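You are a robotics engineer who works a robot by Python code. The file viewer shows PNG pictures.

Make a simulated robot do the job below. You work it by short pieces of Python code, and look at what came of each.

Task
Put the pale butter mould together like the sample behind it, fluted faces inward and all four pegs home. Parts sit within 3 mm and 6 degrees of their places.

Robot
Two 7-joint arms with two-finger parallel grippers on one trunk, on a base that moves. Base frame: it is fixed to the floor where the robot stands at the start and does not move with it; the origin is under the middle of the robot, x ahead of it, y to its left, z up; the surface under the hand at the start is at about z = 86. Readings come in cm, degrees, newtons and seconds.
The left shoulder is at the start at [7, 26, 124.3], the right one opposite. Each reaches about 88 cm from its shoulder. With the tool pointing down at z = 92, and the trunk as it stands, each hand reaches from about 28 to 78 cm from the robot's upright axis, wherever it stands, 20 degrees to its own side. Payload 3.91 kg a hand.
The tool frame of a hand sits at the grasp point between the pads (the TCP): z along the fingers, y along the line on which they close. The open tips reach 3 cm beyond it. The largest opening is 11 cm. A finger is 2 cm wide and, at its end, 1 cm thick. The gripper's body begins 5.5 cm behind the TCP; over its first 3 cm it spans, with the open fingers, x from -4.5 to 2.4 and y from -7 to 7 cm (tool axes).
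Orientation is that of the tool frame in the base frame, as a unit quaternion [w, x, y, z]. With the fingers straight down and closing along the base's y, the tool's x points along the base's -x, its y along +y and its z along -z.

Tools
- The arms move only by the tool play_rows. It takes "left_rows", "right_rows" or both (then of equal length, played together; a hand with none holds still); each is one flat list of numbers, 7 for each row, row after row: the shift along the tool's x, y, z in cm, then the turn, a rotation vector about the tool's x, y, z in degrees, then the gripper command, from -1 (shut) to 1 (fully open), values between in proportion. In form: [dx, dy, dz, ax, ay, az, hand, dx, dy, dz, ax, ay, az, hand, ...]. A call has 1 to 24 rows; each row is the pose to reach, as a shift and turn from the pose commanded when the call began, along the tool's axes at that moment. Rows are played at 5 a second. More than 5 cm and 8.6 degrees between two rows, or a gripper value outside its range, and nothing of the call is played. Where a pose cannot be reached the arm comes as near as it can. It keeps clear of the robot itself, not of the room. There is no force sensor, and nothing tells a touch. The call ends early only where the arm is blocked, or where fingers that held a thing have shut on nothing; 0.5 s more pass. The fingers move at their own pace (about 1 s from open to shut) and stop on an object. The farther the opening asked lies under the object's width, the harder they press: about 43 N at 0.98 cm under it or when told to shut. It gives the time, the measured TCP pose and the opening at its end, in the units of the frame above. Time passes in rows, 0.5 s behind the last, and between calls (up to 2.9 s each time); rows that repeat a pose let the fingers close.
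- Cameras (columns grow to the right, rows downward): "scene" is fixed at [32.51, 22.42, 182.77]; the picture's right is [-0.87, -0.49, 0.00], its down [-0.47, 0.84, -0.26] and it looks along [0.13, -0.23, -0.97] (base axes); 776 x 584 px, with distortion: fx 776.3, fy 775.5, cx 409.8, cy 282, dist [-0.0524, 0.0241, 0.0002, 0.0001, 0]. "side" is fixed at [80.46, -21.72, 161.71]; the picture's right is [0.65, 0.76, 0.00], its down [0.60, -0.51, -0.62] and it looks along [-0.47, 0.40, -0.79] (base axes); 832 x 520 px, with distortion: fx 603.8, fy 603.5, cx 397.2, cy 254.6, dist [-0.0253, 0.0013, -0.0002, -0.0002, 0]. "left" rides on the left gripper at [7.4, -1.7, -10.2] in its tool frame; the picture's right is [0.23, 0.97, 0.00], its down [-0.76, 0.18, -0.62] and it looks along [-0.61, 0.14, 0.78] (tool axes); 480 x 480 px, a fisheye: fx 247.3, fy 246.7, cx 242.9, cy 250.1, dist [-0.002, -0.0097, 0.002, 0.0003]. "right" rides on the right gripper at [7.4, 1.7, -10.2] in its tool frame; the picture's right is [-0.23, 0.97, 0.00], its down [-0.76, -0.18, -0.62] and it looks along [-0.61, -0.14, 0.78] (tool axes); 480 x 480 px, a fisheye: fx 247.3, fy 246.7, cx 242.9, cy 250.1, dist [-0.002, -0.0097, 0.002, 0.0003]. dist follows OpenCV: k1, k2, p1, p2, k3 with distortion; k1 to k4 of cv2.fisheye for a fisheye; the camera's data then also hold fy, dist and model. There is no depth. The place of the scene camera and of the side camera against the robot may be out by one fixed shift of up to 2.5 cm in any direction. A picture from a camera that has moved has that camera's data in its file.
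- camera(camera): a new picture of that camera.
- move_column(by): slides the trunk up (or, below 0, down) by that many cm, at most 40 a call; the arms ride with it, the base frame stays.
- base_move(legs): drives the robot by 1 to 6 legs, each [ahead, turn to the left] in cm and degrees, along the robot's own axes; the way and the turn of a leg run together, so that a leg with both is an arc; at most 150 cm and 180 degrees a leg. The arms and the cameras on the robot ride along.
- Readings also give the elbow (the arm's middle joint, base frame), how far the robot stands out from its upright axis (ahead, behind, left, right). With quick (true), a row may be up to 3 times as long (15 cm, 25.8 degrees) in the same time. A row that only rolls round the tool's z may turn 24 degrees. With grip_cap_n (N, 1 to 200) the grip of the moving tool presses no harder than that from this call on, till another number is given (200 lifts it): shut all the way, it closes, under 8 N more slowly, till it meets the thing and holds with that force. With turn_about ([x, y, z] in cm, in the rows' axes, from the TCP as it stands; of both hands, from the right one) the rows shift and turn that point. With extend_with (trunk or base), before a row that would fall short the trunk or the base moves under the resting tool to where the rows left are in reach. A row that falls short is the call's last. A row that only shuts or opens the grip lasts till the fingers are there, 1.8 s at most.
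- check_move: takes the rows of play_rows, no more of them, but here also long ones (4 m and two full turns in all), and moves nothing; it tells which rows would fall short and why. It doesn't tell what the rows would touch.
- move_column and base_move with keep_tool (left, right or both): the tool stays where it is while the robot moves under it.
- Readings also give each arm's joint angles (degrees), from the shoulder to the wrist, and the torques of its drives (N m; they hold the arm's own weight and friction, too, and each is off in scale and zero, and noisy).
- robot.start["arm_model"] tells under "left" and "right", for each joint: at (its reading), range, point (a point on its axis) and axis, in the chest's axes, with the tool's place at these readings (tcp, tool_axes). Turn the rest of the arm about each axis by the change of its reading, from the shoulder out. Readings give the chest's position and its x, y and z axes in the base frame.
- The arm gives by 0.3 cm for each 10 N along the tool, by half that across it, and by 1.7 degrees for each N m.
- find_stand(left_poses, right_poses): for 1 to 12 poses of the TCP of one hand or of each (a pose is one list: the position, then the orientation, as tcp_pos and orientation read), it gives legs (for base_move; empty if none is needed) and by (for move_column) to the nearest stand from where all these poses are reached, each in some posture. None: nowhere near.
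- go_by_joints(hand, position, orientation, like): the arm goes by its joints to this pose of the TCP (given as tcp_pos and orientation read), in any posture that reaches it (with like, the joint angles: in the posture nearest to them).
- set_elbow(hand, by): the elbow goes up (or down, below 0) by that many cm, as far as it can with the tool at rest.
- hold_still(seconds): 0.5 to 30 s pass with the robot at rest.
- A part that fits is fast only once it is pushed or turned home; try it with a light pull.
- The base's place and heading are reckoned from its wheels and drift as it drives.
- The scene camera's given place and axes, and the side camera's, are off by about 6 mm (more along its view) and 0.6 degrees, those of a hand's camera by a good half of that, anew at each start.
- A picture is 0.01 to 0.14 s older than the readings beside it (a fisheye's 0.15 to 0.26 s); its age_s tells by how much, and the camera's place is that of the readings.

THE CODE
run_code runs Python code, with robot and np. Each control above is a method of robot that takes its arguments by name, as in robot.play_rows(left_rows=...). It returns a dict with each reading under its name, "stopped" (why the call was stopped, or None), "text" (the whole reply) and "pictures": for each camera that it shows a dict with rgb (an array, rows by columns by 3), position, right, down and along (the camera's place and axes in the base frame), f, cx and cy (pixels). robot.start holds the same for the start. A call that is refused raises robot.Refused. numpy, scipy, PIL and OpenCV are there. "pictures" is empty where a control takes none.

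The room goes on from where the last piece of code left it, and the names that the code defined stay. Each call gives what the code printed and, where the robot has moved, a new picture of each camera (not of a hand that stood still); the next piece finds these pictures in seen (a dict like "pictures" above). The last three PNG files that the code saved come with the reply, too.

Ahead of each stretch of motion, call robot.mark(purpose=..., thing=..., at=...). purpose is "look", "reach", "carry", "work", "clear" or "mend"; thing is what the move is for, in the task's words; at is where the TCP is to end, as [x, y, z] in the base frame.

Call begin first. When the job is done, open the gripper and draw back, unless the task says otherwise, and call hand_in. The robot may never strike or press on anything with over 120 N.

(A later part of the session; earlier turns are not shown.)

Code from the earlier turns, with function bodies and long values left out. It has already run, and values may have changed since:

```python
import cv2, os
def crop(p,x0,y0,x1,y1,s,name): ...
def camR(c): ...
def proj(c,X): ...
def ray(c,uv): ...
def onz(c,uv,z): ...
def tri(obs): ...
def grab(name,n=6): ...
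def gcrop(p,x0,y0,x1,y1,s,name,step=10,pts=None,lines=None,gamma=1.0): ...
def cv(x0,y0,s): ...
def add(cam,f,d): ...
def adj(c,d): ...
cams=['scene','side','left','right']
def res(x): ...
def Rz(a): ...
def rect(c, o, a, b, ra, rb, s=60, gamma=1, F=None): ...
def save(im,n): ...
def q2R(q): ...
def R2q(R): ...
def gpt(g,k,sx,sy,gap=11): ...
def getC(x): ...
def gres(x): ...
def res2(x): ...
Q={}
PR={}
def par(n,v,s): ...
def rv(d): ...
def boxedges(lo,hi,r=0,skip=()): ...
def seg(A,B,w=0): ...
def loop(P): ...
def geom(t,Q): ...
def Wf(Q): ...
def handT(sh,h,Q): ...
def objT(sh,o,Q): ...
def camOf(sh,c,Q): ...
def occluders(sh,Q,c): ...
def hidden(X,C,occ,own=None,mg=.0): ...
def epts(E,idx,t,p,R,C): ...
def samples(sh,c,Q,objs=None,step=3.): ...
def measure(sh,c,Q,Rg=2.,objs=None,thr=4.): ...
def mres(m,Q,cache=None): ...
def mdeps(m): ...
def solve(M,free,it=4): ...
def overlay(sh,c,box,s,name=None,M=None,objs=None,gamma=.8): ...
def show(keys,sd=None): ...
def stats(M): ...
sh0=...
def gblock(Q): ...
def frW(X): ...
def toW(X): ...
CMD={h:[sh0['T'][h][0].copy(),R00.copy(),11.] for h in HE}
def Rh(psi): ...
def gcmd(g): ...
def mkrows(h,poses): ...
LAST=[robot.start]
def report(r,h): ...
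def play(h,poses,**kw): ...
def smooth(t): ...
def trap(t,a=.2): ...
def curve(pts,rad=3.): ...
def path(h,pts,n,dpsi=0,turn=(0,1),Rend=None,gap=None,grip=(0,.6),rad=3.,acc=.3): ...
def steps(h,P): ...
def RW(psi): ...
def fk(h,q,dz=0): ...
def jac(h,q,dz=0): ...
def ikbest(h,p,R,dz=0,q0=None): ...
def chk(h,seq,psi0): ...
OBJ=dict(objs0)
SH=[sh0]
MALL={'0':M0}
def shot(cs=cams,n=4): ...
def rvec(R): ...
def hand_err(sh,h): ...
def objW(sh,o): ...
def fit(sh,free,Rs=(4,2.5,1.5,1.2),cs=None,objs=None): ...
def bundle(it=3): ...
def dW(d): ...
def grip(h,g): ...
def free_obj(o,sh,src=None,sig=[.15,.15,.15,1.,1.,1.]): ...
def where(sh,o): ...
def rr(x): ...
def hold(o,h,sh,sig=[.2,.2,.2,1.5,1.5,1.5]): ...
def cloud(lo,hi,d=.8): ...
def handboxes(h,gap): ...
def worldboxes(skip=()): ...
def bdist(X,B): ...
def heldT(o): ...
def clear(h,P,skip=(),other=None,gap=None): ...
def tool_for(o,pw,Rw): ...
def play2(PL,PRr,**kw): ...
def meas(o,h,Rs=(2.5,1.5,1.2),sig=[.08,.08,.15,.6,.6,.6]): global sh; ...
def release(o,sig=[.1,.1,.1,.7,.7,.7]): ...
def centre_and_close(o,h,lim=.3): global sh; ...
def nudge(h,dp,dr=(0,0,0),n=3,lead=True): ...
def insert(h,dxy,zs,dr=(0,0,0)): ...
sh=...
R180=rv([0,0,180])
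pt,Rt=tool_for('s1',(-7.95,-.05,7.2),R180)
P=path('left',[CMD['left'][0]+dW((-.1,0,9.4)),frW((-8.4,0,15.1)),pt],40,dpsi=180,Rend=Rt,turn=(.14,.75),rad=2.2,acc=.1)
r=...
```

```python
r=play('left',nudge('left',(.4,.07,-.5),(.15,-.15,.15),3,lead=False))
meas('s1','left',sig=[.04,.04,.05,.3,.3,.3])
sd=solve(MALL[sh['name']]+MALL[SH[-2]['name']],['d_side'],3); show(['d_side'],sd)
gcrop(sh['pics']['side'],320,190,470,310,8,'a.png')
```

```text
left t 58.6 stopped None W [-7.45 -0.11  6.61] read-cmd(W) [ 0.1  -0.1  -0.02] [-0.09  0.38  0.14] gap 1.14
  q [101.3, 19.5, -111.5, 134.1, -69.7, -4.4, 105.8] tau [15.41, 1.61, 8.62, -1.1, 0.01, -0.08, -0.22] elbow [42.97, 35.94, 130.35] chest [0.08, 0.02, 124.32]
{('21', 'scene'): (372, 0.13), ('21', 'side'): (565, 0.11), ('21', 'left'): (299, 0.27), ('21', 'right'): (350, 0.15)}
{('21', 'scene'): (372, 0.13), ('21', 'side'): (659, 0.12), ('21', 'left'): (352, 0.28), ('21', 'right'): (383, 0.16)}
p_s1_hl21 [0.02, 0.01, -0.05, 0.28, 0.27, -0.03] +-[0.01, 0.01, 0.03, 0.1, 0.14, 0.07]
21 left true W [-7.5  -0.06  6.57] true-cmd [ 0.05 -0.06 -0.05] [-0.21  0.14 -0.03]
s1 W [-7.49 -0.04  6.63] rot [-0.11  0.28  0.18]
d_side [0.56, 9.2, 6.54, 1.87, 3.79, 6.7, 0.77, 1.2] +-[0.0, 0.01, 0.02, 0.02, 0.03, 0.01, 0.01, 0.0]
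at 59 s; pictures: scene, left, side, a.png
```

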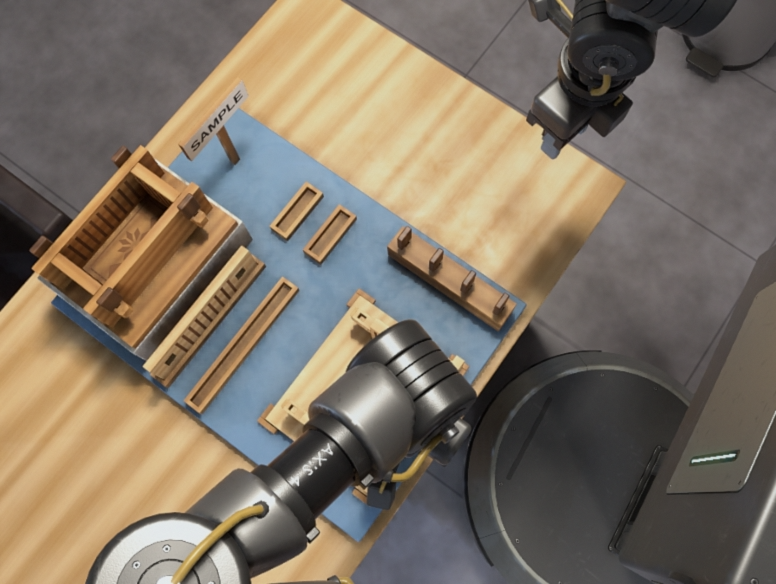

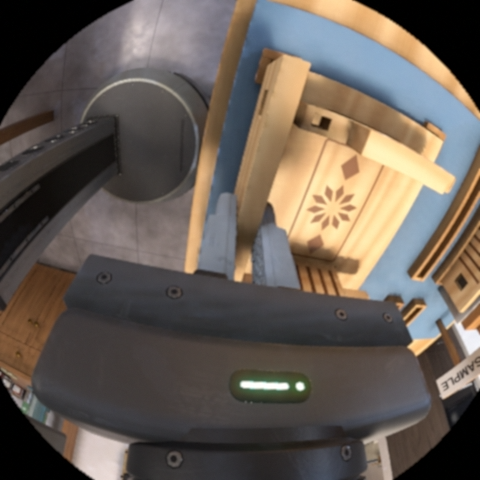

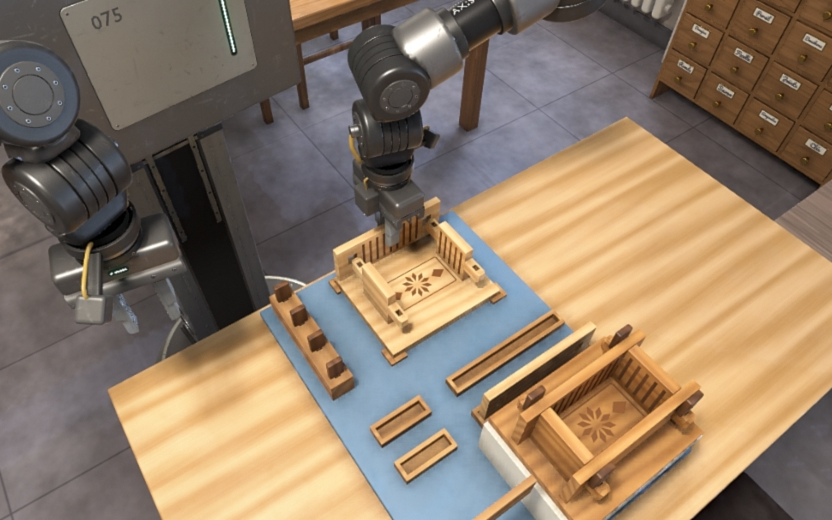

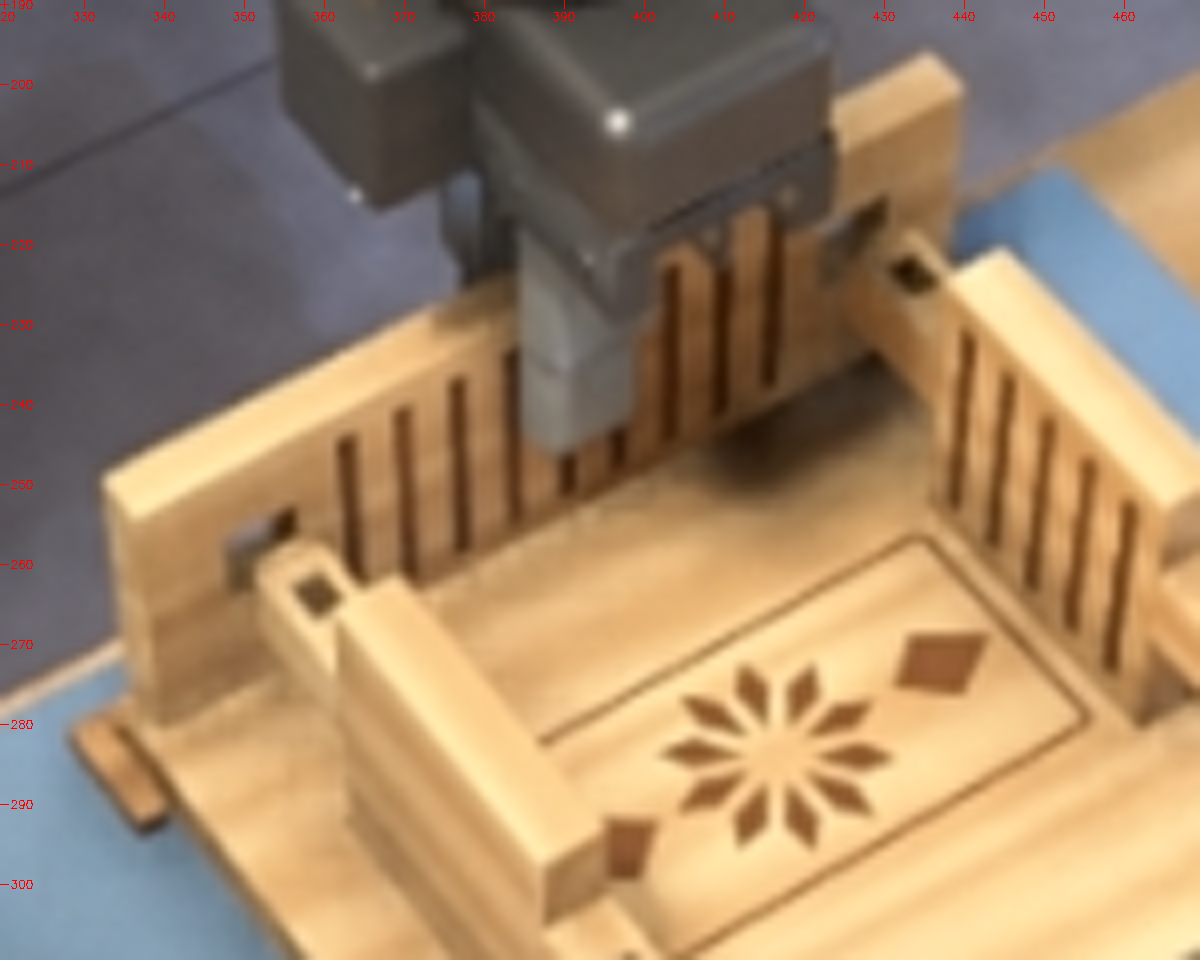

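```python
def meas_all(o,h,others,sig=[.05,.05,.08,.5,.5,.5]):
    global sh
    sh=shot(); hp=list(sh['hp'].values()); fit(sh,hp,objs=[k for k in OBJ if k!=o])
    ns=([hold(o,h,sh,sig)] if o else [])+[free_obj(k,sh,sig=[.1,.1,.05,.5,.5,.5]) for k in others]
    sd=fit(sh,hp+ns,(2.5,1.5,1.2)); hand_err(sh,h)
    for k in ([o] if o else [])+others: where(sh,k)
robot.mark(purpose='work',thing='first long side, slid onto the near tenons',at=tool_for('s1',(-3.87,-.05,6.58),R180)[0].tolist())
r=play('left',nudge('left',(1.6,0,-.04),(0,-.1,-.1),5,lead=False))
meas_all('s1','left',['e1','e2'])
def upright(k,pos,tol=.16):
    p,R=objW(sh,k); return np.abs(p-pos).max()<tol and np.abs(rvec(R@np.round(R).T)).max()<1.3
if upright('e1',(0,-6.72,6.57)) and upright('e2',(0,6.7,6.57)):
    p,R=objW(sh,'s1')
    r=play('left',nudge('left',(-3.86-p[0],0,0),(0,0,0),6,lead=False))
    meas_all('s1','left',['e1','e2'])
gcrop(sh['pics']['side'],330,200,500,340,7,'a.png')
```

```text
left t 60.1 stopped None W [-5.74  0.08  6.6 ] read-cmd(W) [0.21 0.09 0.01] [-0.09  0.48  0.24] gap 1.14
  q [102.0, 19.9, -112.2, 130.7, -68.8, -2.9, 102.0] tau [16.17, 2.36, 8.47, -1.42, 0.11, -0.13, -0.12] elbow [43.09, 36.18, 130.59] chest [-0.05, 0.07, 124.15]
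{('22', 'scene'): (363, 0.12), ('22', 'side'): (563, 0.11), ('22', 'left'): (293, 0.21), ('22', 'right'): (345, 0.14)}
{('22', 'scene'): (361, 0.12), ('22', 'side'): (651, 0.11), ('22', 'left'): (343, 0.17), ('22', 'right'): (376, 0.13)}
22 left true W [-5.81 -0.    6.56] true-cmd [ 0.14  0.   -0.03] [-0.1   0.43  0.12]
s1 W [-5.8   0.02  6.61] rot [0.06 0.38 0.18]
e1 W [ 0.01 -6.77  6.57] rot [ 0.43  0.07 -0.27]
e2 W [-0.04  6.65  6.57] rot [-0.1   0.34 -0.06]
left t 61.5 stopped None W [-4.   -0.05  6.54] read-cmd(W) [ 0.02 -0.04 -0.05] [-0.17  0.56  0.24] gap 1.14
  q [101.8, 20.1, -112.1, 126.8, -68.8, -1.4, 98.2] tau [16.96, 1.37, 8.36, -2.73, -0.15, -0.09, -0.05] elbow [43.19, 36.33, 130.24] chest [-0.08, 0.06, 124.16]
{('23', 'scene'): (349, 0.11), ('23', 'side'): (545, 0.11), ('23', 'left'): (296, 0.23), ('23', 'right'): (323, 0.15)}
{('23', 'scene'): (349, 0.11), ('23', 'side'): (603, 0.11), ('23', 'left'): (327, 0.23), ('23', 'right'): (360, 0.16)}
23 left true W [-4.24 -0.1   6.53] true-cmd [-0.23 -0.09 -0.05] [-0.13  0.44  0.06]
s1 W [-4.23  0.02  6.5 ] rot [-0.07  0.3   0.03]
e1 W [ 0.02 -6.78  6.57] rot [ 0.46  0.16 -0.21]
e2 W [-0.04  6.66  6.58] rot [-0.27  0.26 -0.14]
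at 62 s; pictures: scene, left, side, a.png
```

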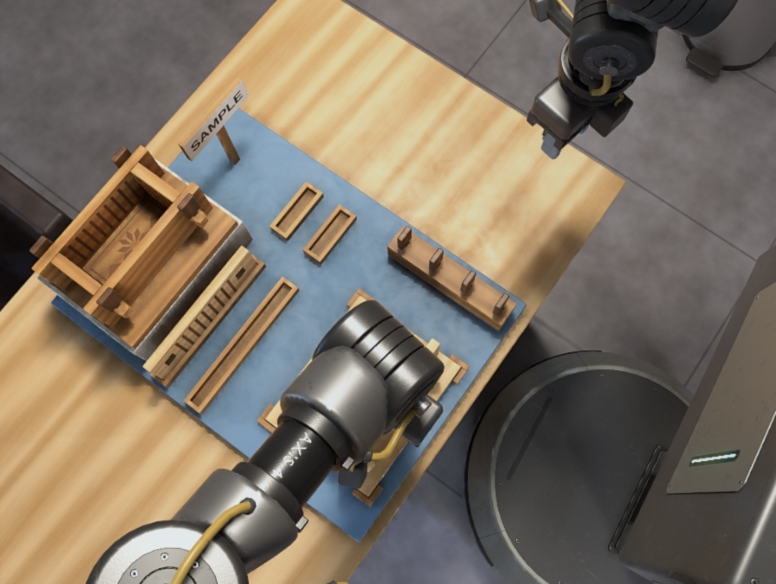

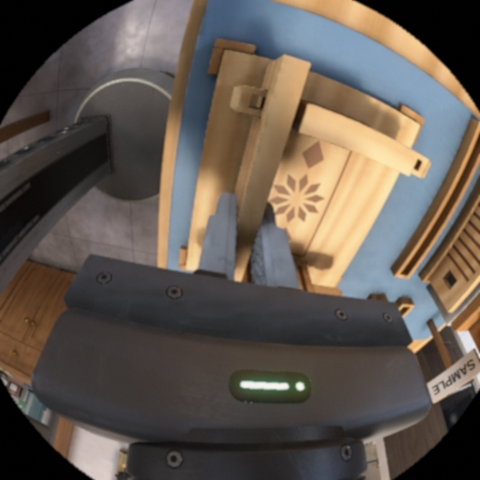

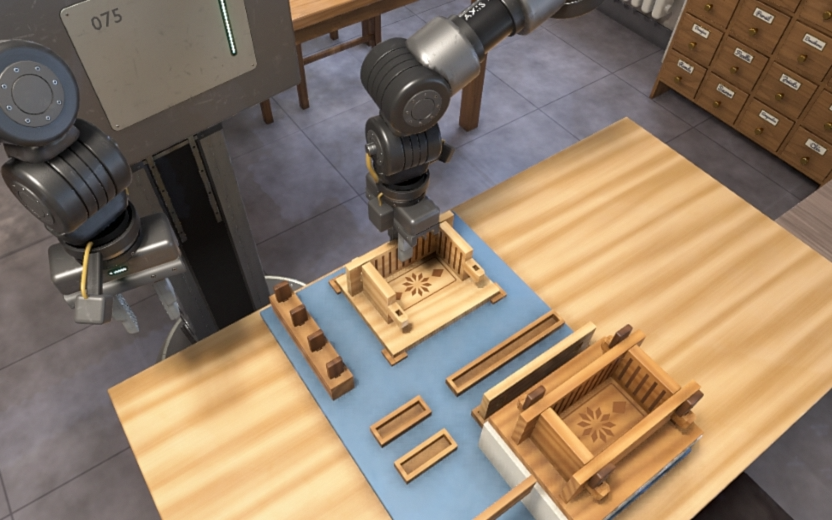

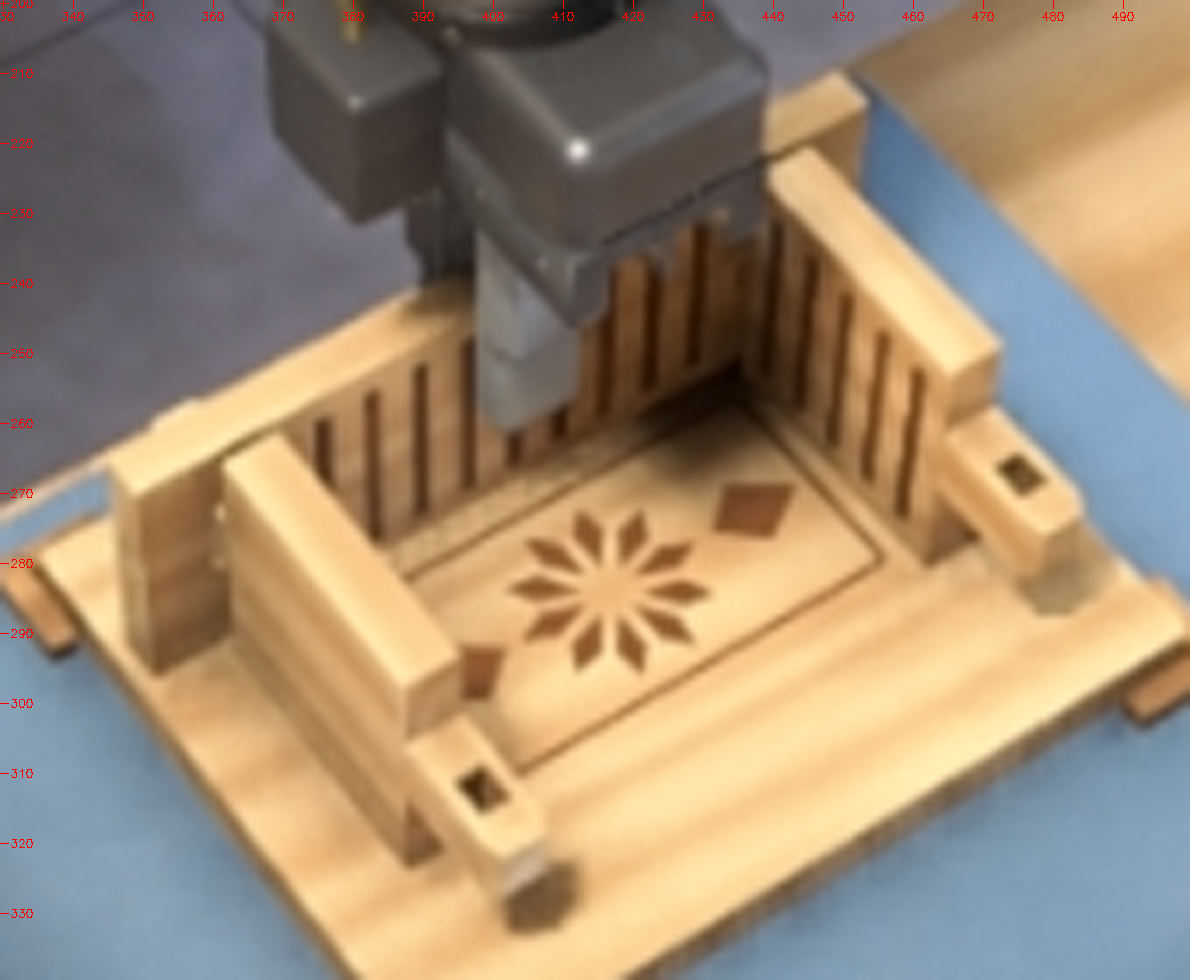

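```python
overlay(sh,'left',(180,20,440,260),5,'a.png',MALL[sh['name']]);overlay(sh,'side',(330,200,500,340),7,'b.png',MALL[sh['name']])
print(toW(sh['T']['left'][0]),Q[sh['hp']['left']],Q[OBJ['s1'][1]])
```

```text
[-4.02037851 -0.05763789  6.57992378] [-0.22522742 -0.01336503 -0.04642264  0.01104289  0.0150884  -0.11968313] [0.12049947 0.013786   0.03061495 0.11846037 0.23178111 0.11467932]
at 62 s; pictures: a.png, b.png
```

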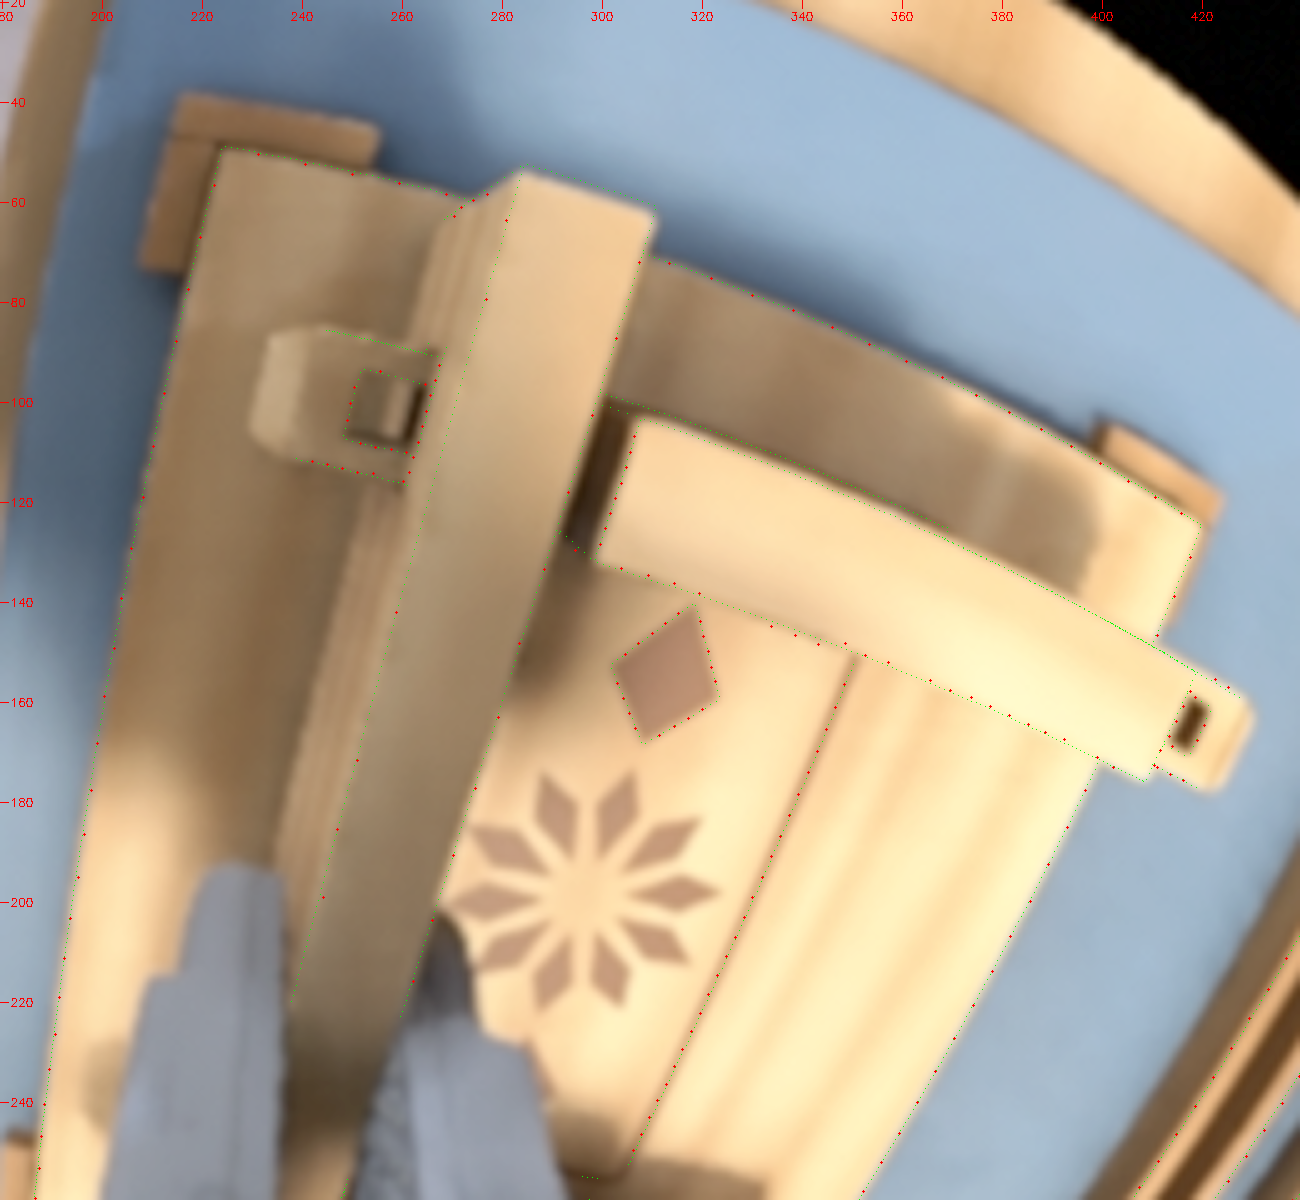

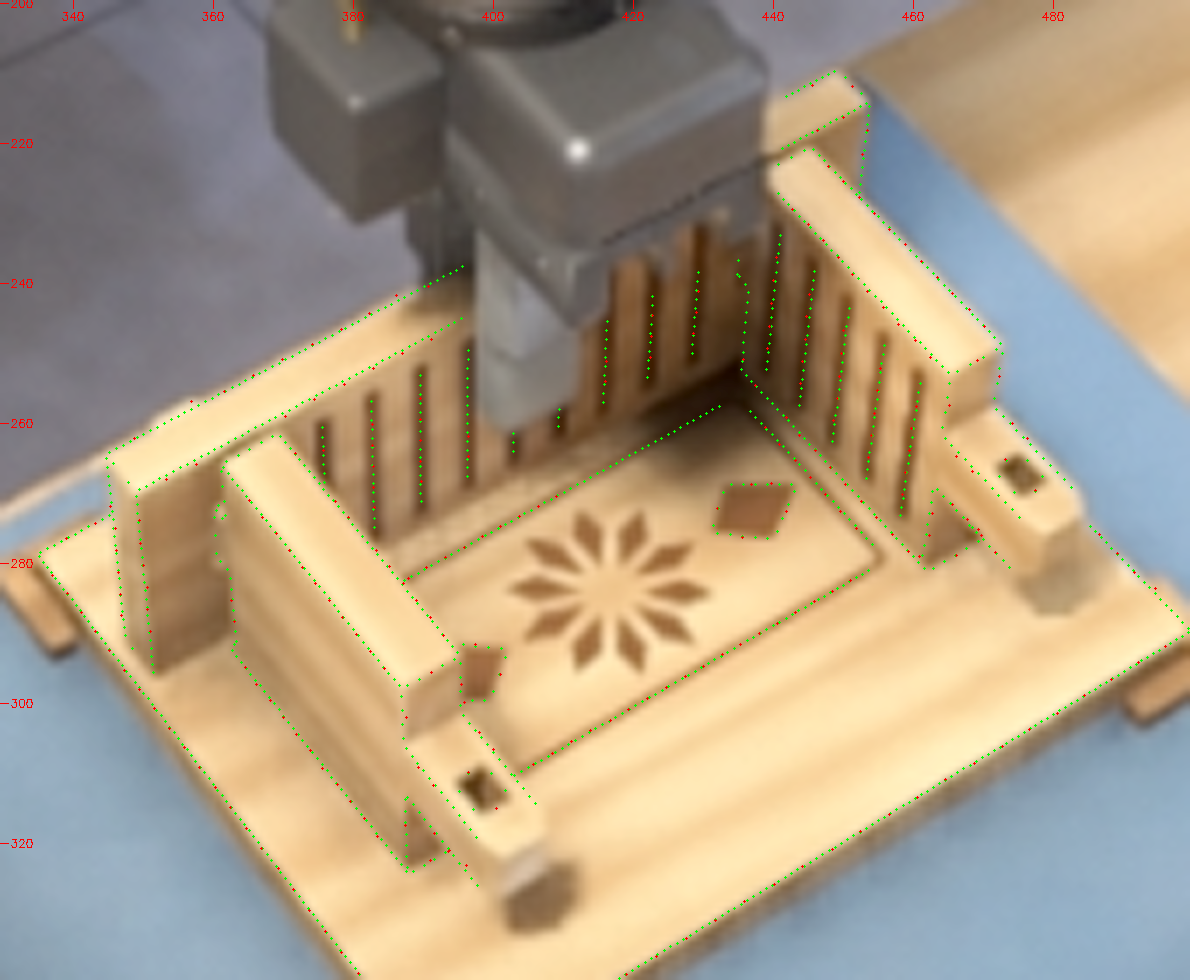

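```python
for i in range(3):
    rr_=robot.camera(camera='left'); print(rr_['text'][:200].replace('\n',' | '),rr_['pictures']['left']['age_s'], np.abs(cv2.GaussianBlur(rr_['pictures']['left']['rgb'].astype(float)-sh['pics']['left']['rgb'],(0,0),1.5)).max())
meas_all('s1','left',['e1','e2'],sig=[.15,.1,.15,.5,.5,.5])
```

```text
taken 0.217 2.7258269281867884
taken 0.217 33.934497065102924
taken 0.217 17.625984549706033
{('24', 'scene'): (349, 0.12), ('24', 'side'): (548, 0.11), ('24', 'left'): (297, 0.21), ('24', 'right'): (327, 0.14)}
{('24', 'scene'): (349, 0.12), ('24', 'side'): (610, 0.11), ('24', 'left'): (321, 0.23), ('24', 'right'): (356, 0.14)}
24 left true W [-4.25 -0.11  6.54] true-cmd [-0.23 -0.1  -0.05] [-0.09  0.44  0.08]
s1 W [-4.23  0.04  6.48] rot [-0.16  0.21 -0.06]
e1 W [ 0.02 -6.77  6.58] rot [ 0.46  0.2  -0.21]
e2 W [-0.05  6.66  6.58] rot [-0.38  0.19 -0.11]
at 62 s; pictures: none, as the robot has not moved
```

```python
fr=[robot.camera(camera='left') for i in range(8)]
print(fr[0].keys())
ref=sh['pics']['left']['rgb'].astype(np.float32).mean(2)[30:260,290:440]
for f_ in fr:
    im=f_['pictures']['left']['rgb'].astype(np.float32).mean(2)[30:260,290:440]
    print(np.round(cv2.phaseCorrelate(ref,im)[0],2),round(float(im.mean()),1),f_['pictures']['left']['age_s'],f_['pictures']['left']['position'])
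im=seen['left']['rgb'].astype(np.float32).mean(2)[30:260,290:440]; print('seen',cv2.phaseCorrelate(ref,im)[0],im.mean(),seen['left']['age_s'])
save(np.hstack([np.clip(128+4*(f_['pictures']['left']['rgb'].astype(float)-sh['pics']['left']['rgb']),0,255).astype(np.uint8) for f_ in fr[:3]]),'a.png')
```

```text
dict_keys(['stopped', 'text', 'taken', 'pictures'])
[ 0.01 -0.03] 175.1 0.217 [ 39.3   22.17 105.62]
[-0.    0.01] 166.6 0.217 [ 39.3   22.17 105.62]
[ 0.02 -0.01] 172.6 0.217 [ 39.3   22.17 105.62]
[-0. -0.] 164.7 0.217 [ 39.3   22.17 105.62]
[-0.02 -0.01] 164.0 0.217 [ 39.3   22.17 105.62]
[ 0.03 -0.  ] 168.3 0.217 [ 39.3   22.17 105.62]
[-0.    0.01] 165.8 0.217 [ 39.3   22.17 105.62]
[-0.01  0.  ] 168.4 0.217 [ 39.3   22.17 105.62]
seen (-0.007367594161763691, -0.011412578248652494) 156.66077 0.217
at 62 s; pictures: a.png
```

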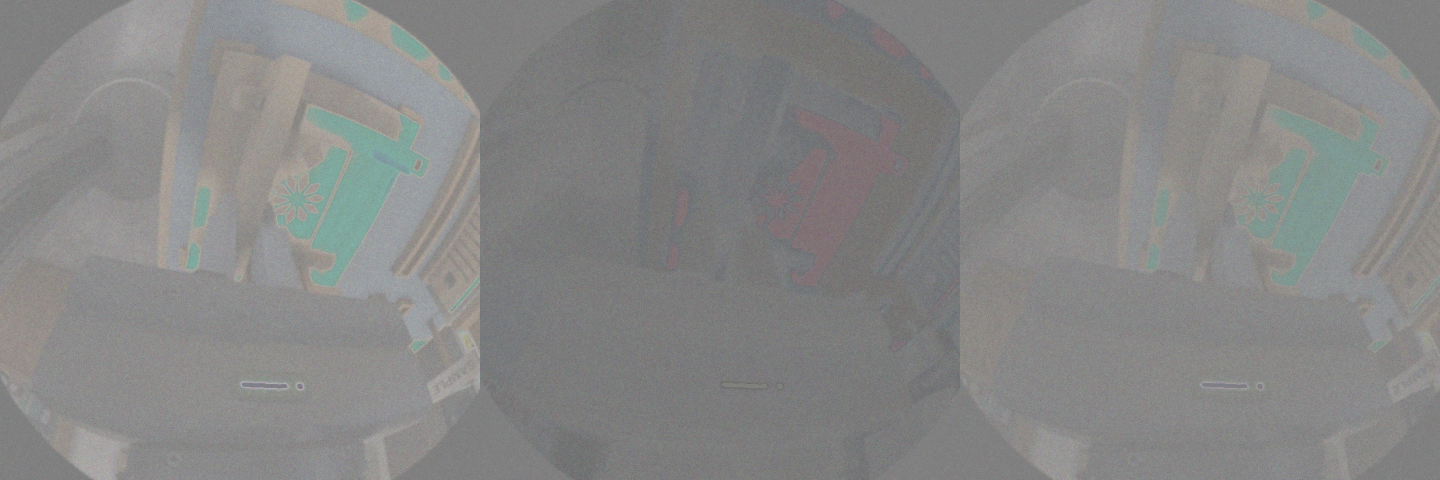

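```python
def rest(h='left'):
    r=robot.hold_still(seconds=.5); LAST[0]=r; report(r,h)
rest()
Q[OBJ['s1'][1]][:]=Q['p_s1_hl22']
meas_all('s1','left',['e1','e2'],sig=[.1,.1,.1,.5,.5,.5]); show([OBJ['s1'][1]])
```

```text
left t 62.0 stopped None W [-4.   -0.05  6.53] read-cmd(W) [ 0.02 -0.04 -0.06] [-0.16  0.4   0.24] gap 1.14
  q [101.8, 20.1, -112.1, 126.8, -68.8, -1.5, 98.2] tau [16.48, 2.37, 9.33, -3.08, -0.1, -0.19, -0.11] elbow [43.19, 36.33, 130.24] chest [-0.08, 0.06, 124.15]
{('25', 'scene'): (347, 0.12), ('25', 'side'): (545, 0.11), ('25', 'left'): (301, 0.23), ('25', 'right'): (333, 0.13)}
{('25', 'scene'): (347, 0.12), ('25', 'side'): (614, 0.11), ('25', 'left'): (346, 0.22), ('25', 'right'): (359, 0.15)}
25 left true W [-4.03 -0.09  6.54] true-cmd [-0.02 -0.09 -0.05] [-0.15  0.35  0.13]
s1 W [-4.02 -0.07  6.61] rot [0.04 0.24 0.25]
e1 W [ 0.03 -6.78  6.59] rot [ 0.56  0.34 -0.18]
e2 W [-0.04  6.67  6.58] rot [-0.41  0.29 -0.15]
p_s1_hl25 [0.02, 0.01, -0.08, 0.15, 0.36, -0.04]
at 62 s; pictures: scene, side
```

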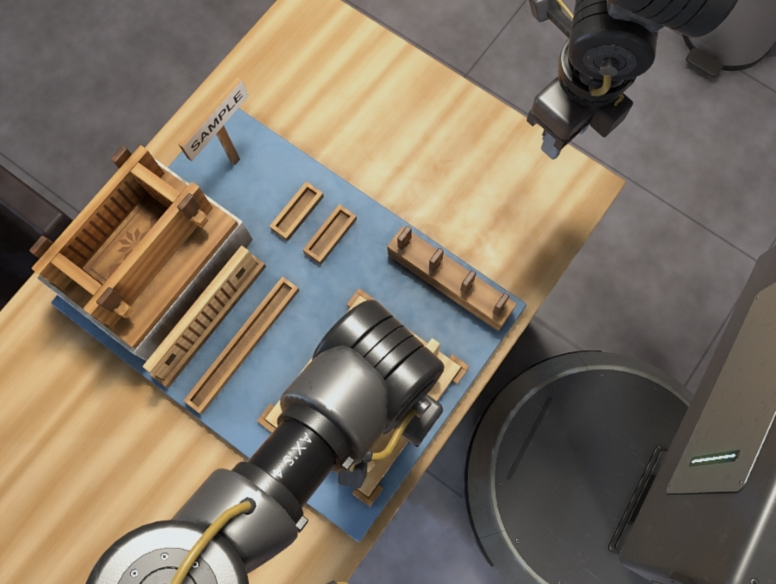

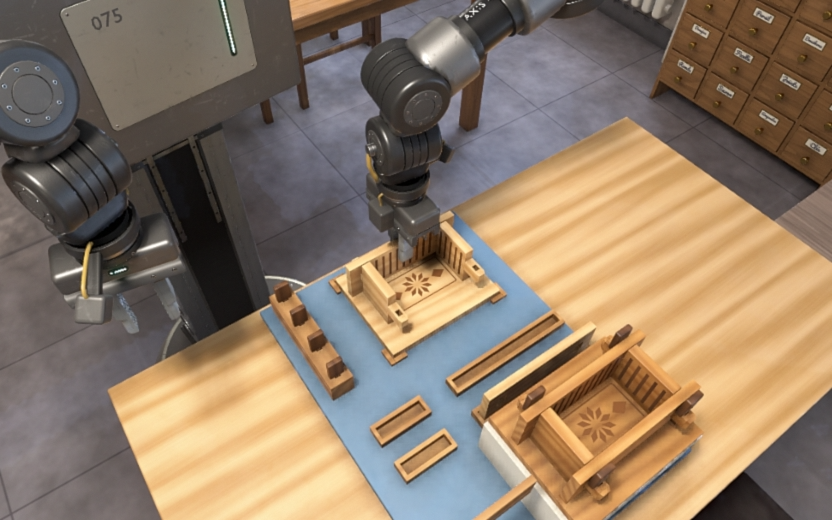

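```python
r=play('left',nudge('left',(.19,.02,-.04),(0,-.15,0),2,lead=False)); rest()
meas_all('s1','left',['e1','e2'])
overlay(sh,'left',(180,20,440,260),5,'a.png',MALL[sh['name']])
```

```text
left t 62.6 stopped None W [-3.88 -0.16  6.62] read-cmd(W) [-0.06 -0.17  0.07] [ 0.09  0.32 -0.01] gap 1.14
  q [101.8, 20.1, -112.1, 126.6, -68.8, -1.6, 97.9] tau [16.62, 1.74, 9.35, -2.43, -0.16, -0.29, -0.06] elbow [42.96, 36.34, 130.71] chest [-0.09, 0.07, 124.15]
left t 63.1 stopped None W [-3.85 -0.15  6.62] read-cmd(W) [-0.03 -0.17  0.07] [ 0.09  0.32 -0.01] gap 1.14
  q [101.8, 20.1, -112.1, 126.6, -68.8, -1.7, 97.9] tau [16.61, 1.8, 8.47, -2.27, -0.14, -0.14, -0.18] elbow [42.96, 36.34, 130.71] chest [-0.08, 0.06, 124.15]
{('26', 'scene'): (346, 0.11), ('26', 'side'): (547, 0.1), ('26', 'left'): (296, 0.23), ('26', 'right'): (331, 0.19)}
{('26', 'scene'): (346, 0.11), ('26', 'side'): (621, 0.11), ('26', 'left'): (343, 0.25), ('26', 'right'): (355, 0.15)}
26 left true W [-3.83 -0.1   6.53] true-cmd [-0.01 -0.11 -0.01] [-0.08  0.27  0.02]
s1 W [-3.82 -0.07  6.61] rot [0.09 0.01 0.09]
e1 W [ 0.05 -6.78  6.59] rot [ 0.67  0.46 -0.11]
e2 W [0.03 6.66 6.59] rot [-0.2   0.17 -0.12]
at 63 s; pictures: scene, side, a.png
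```

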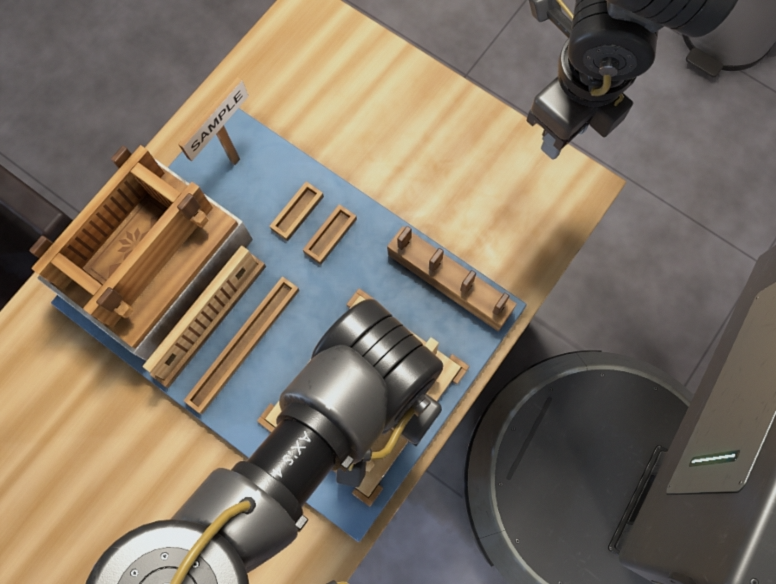

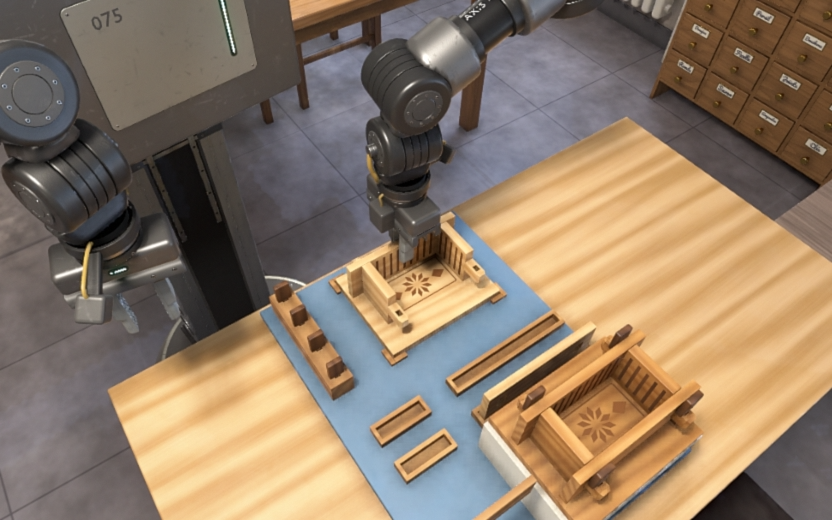

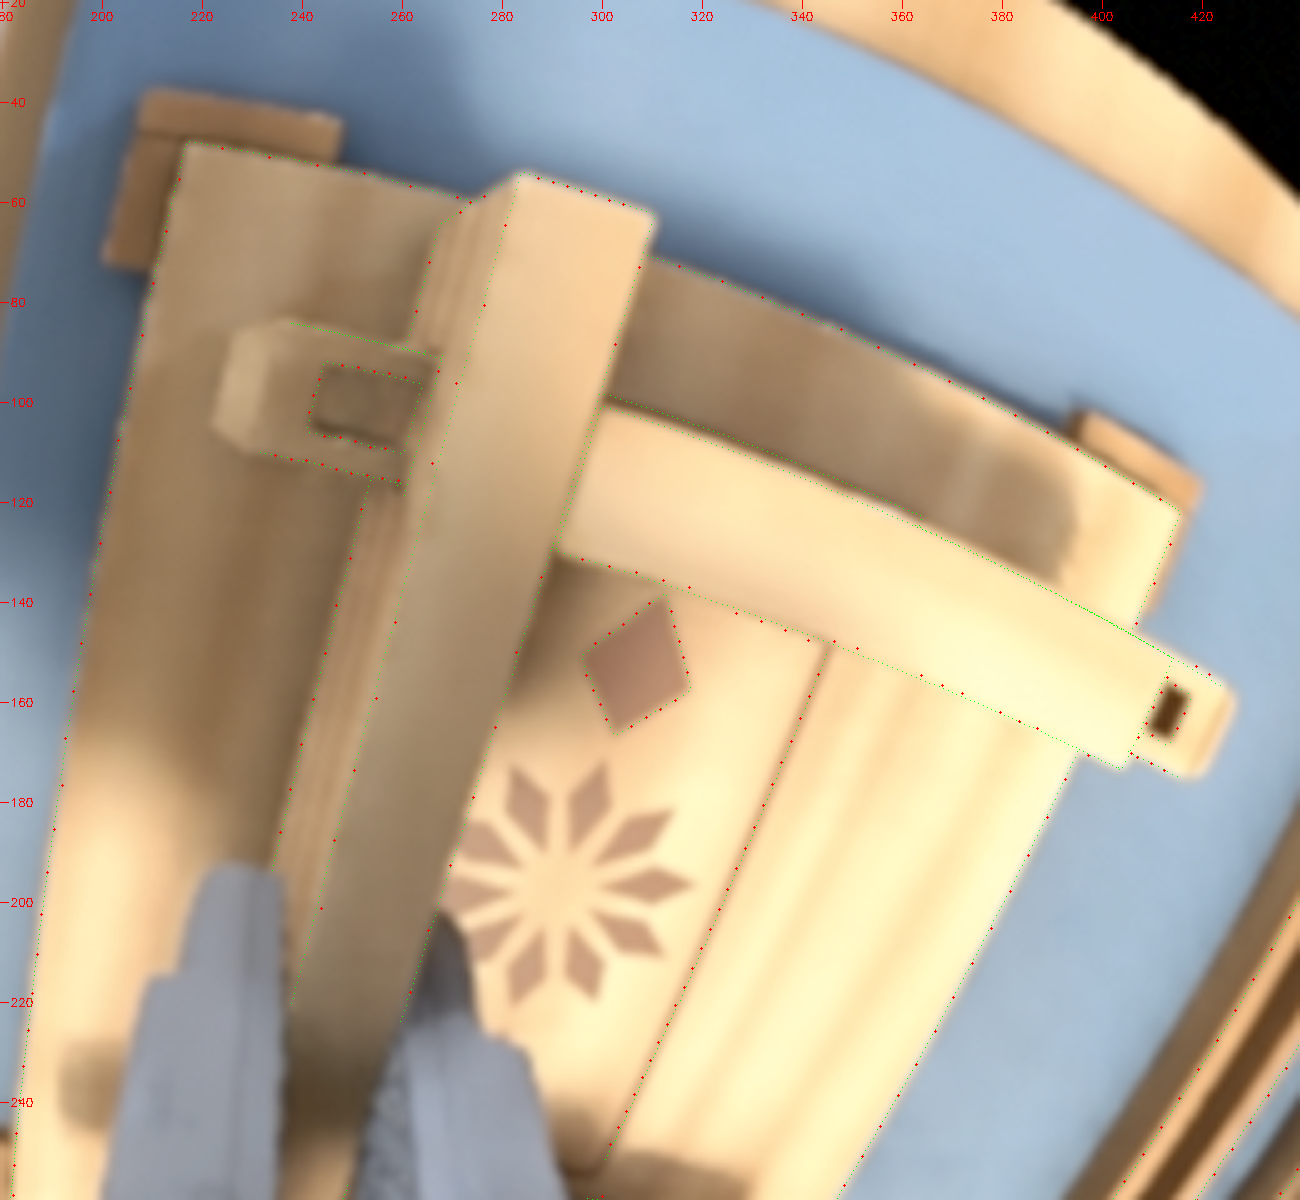

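```python
robot.mark(purpose='clear',thing='first long side',at=(CMD['left'][0]+[0,0,5.5]).tolist())
r=play('left',grip('left',3.2)); ns1=release('s1')
Rl2=Wf(Q)[1]@rv([0,-2,0])@Rh(-90); g2=frW((21.22,4.0,6.3)); h2=g2-Rl2[:,2]*4
P=path('left',[CMD['left'][0]+[0,0,6.0],g2-Rl2[:,2]*6.3,h2],16,Rend=Rl2,turn=(.4,.9),rad=2.2,acc=.28); steps('left',P); clear('left',P+[(g2,Rl2,3.2)])
t=robot.check_move(left_rows=mkrows('left',P+[(g2,Rl2,3.2)]))['text']; print(t)
if 'every row' in t:
    robot.mark(purpose='reach',thing='second long side of the pale butter mould',at=g2.tolist())
    r=play('left',P); rest()
    meas_all(None,'left',['e1','e2','s1'])
    cl=camOf(sh,'left',Q)
    gcrop(sh['pics']['left'],200,0,480,330,4,'a.png',step=20,lines=[proj(cl,frW([(27.36,v,13.72) for v in np.linspace(-6.7,11.7,30)]))])
```

```text
left t 64.1 stopped None W [-3.86  0.09  6.44] read-cmd(W) [-0.04  0.07 -0.11] [ 0.09  0.32 -0.01] gap 3.2
  q [101.7, 20.2, -112.2, 126.6, -68.8, -1.9, 97.8] tau [16.53, 1.68, 9.31, -2.25, -0.01, 0.07, -0.19] elbow [42.87, 36.3, 130.39] chest [-0.04, 0.07, 124.15]
max step 2.78 0.23
left 1:1.0 f-/s1.0 | 2:1.0 f-/s1.0 | 3:1.0 f-/s1.0 | 4:2.0 f-/s1.0 | 5:2.9 f-/s1.0 | 6:3.6 f-/s1.0 | 7:4.7 f-/e2.0 | 8:4.5 f-/e2.0 | 9:5.6 f-/e2.0 | 10:6.4 f-/e2.1 | 11:5.2 f+/s2.0 | 12:4.0 f+/plinth | 13:2.6 f+/plinth | 14:1.4 f+/plinth | 15:0.5 f+/plinth | 16:0.2 f+/plinth | 17:-0.6 F+/plinth
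every row is in reach
left t 67.7 stopped None W [21.21  3.97 10.26] read-cmd(W) [ 0.13 -0.03 -0.04] [-0.3   0.12 -0.09] gap 3.2
  q [102.8, 7.0, -122.1, 60.0, -67.8, 24.7, 48.6] tau [22.76, 2.11, 7.65, -4.26, 0.07, -0.09, -0.08] elbow [44.46, 28.2, 130.9] chest [0.01, 0.1, 124.31]
left t 68.2 stopped None W [21.21  3.96 10.28] read-cmd(W) [ 0.13 -0.04 -0.02] [-0.22  0.04 -0.09] gap 3.2
  q [102.9, 7.0, -122.0, 60.1, -67.8, 24.7, 48.7] tau [23.04, 2.22, 7.45, -4.49, 0.01, 0.02, -0.06] elbow [44.46, 28.2, 130.9] chest [0.02, 0.1, 124.31]
{('27', 'scene'): (520, 0.12), ('27', 'side'): (629, 0.12), ('27', 'left'): (400, 0.25), ('27', 'right'): (385, 0.15)}
{('27', 'scene'): (521, 0.12), ('27', 'side'): (630, 0.11), ('27', 'left'): (404, 0.21), ('27', 'right'): (385, 0.13)}
27 left true W [21.2   3.95 10.27] true-cmd [ 0.12 -0.05 -0.03] [-0.24  0.15  0.01]
e1 W [ 0.05 -6.75  6.58] rot [ 0.53  0.24 -0.13]
e2 W [0.02 6.67 6.54] rot [-0.23 -0.03  0.08]
s1 W [-3.81 -0.06  6.61] rot [ 0.06 -0.04  0.12]
at 68 s; pictures: scene, left, side, a.png
```

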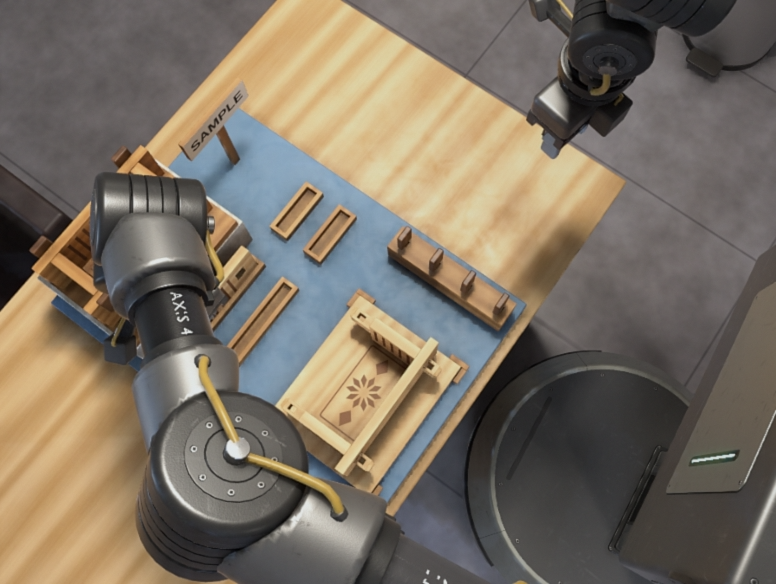

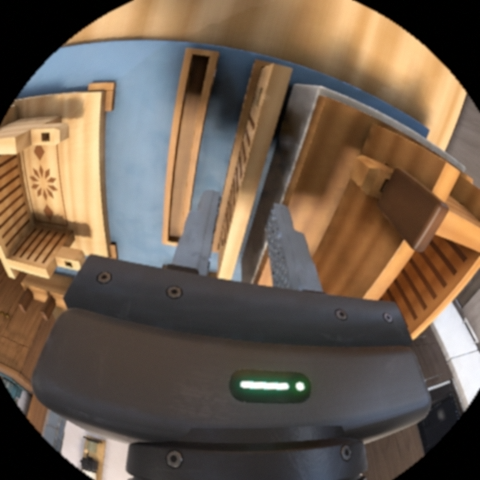

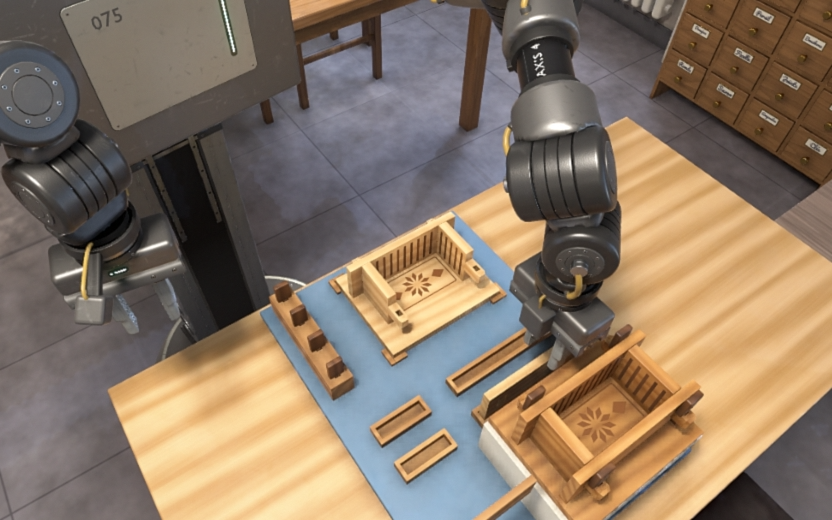

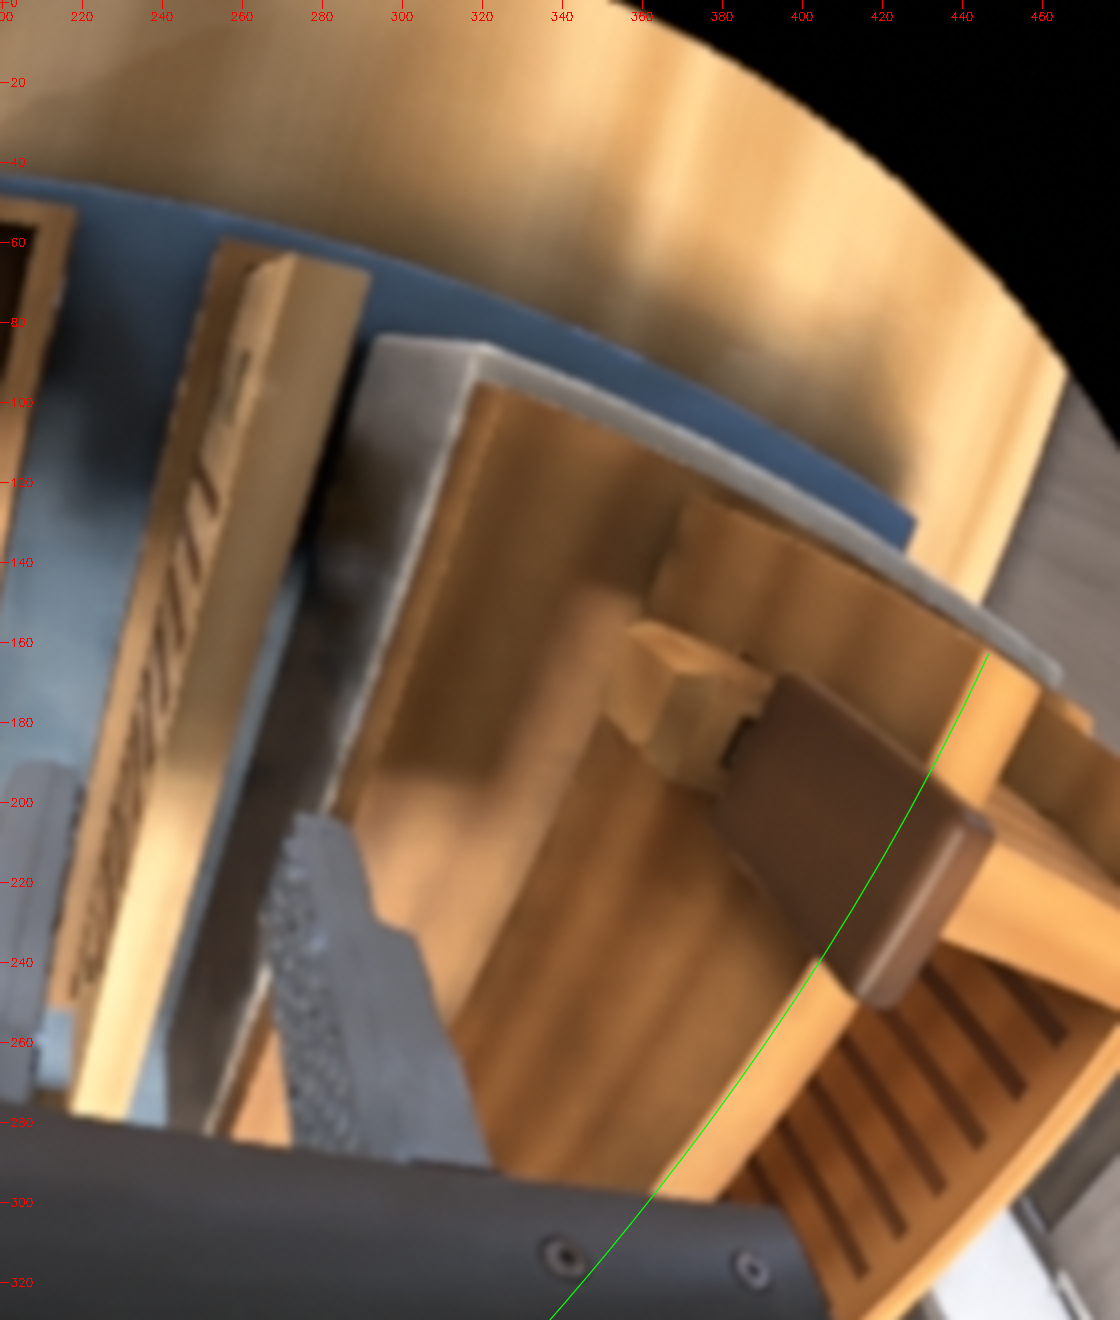

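```python
C0={c:camOf(sh0,c,Q) for c in cams}; fl=cv(200,0,4); fs=cv(20,130,5); fd=cv(470,310,5)
for nm,ob in [('plinth NL',[(cl,fl(477,341)),(C0['scene'],fs(572,1118))]),('splate NL',[(cl,fl(490,383)),(C0['scene'],fs(563,1082))]),('plinth NR',[(C0['side'],fd(68,568)),(C0['scene'],fs(1113,458)),(camOf(SH[2],'right',Q),cv(60,0,4)(790,424))]),('splate NR',[(C0['side'],fd(94,537)),(C0['scene'],fs(1082,453)),(camOf(SH[2],'right',Q),cv(60,0,4)(795,373))])]:
    X,e=tri(ob); print(nm,np.round(toW(X),2),e)
# finger outline from the right camera (start picture), on the plane x=+1 of the tool
cr=C0['right']; p,R=handT(sh0,'right',Q); f=cv(265,80,6)
for uv in [(378,620),(420,613),(465,613),(490,635),(555,735),(622,740),(700,850),(860,1060),(918,1068),(968,1185)]:
    d=ray(cr,f(*uv))[0]@R; o=(cr['position']-p)@R; print(uv,np.round(o+d*(0.95-o[0])/d[0],2))
```

```text
plinth NL [23.41 12.57  6.86] [array([-1.9,  0.4]), array([-1. , -0.1])]
splate NL [21.93 11.78 12.23] [array([-2.7,  1.3]), array([-1. ,  0.1])]
plinth NR [23.94 -7.67  5.59] [array([-0.1,  0.1]), array([-0.1, -0.3]), array([-0.9, -0.6])]
splate NR [24.06 -7.12  6.91] [array([0.3, 0.1]), array([ 0.1, -0.1]), array([-0.6,  0.4])]
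(378, 620) [0.95 5.57 3.04]
(420, 613) [0.95 6.02 3.05]
(465, 613) [0.95 6.45 2.91]
(490, 635) [0.95 6.52 2.36]
(555, 735) [0.95 6.4  0.36]
(622, 740) [0.95 6.93 0.12]
(700, 850) [ 0.95  6.86 -1.58]
(860, 1060) [ 0.95  6.94 -4.04]
(918, 1068) [ 0.95  7.31 -4.22]
(968, 1185) [ 0.95  7.12 -5.24]
at 68 s; pictures: none, as the robot has not moved
```

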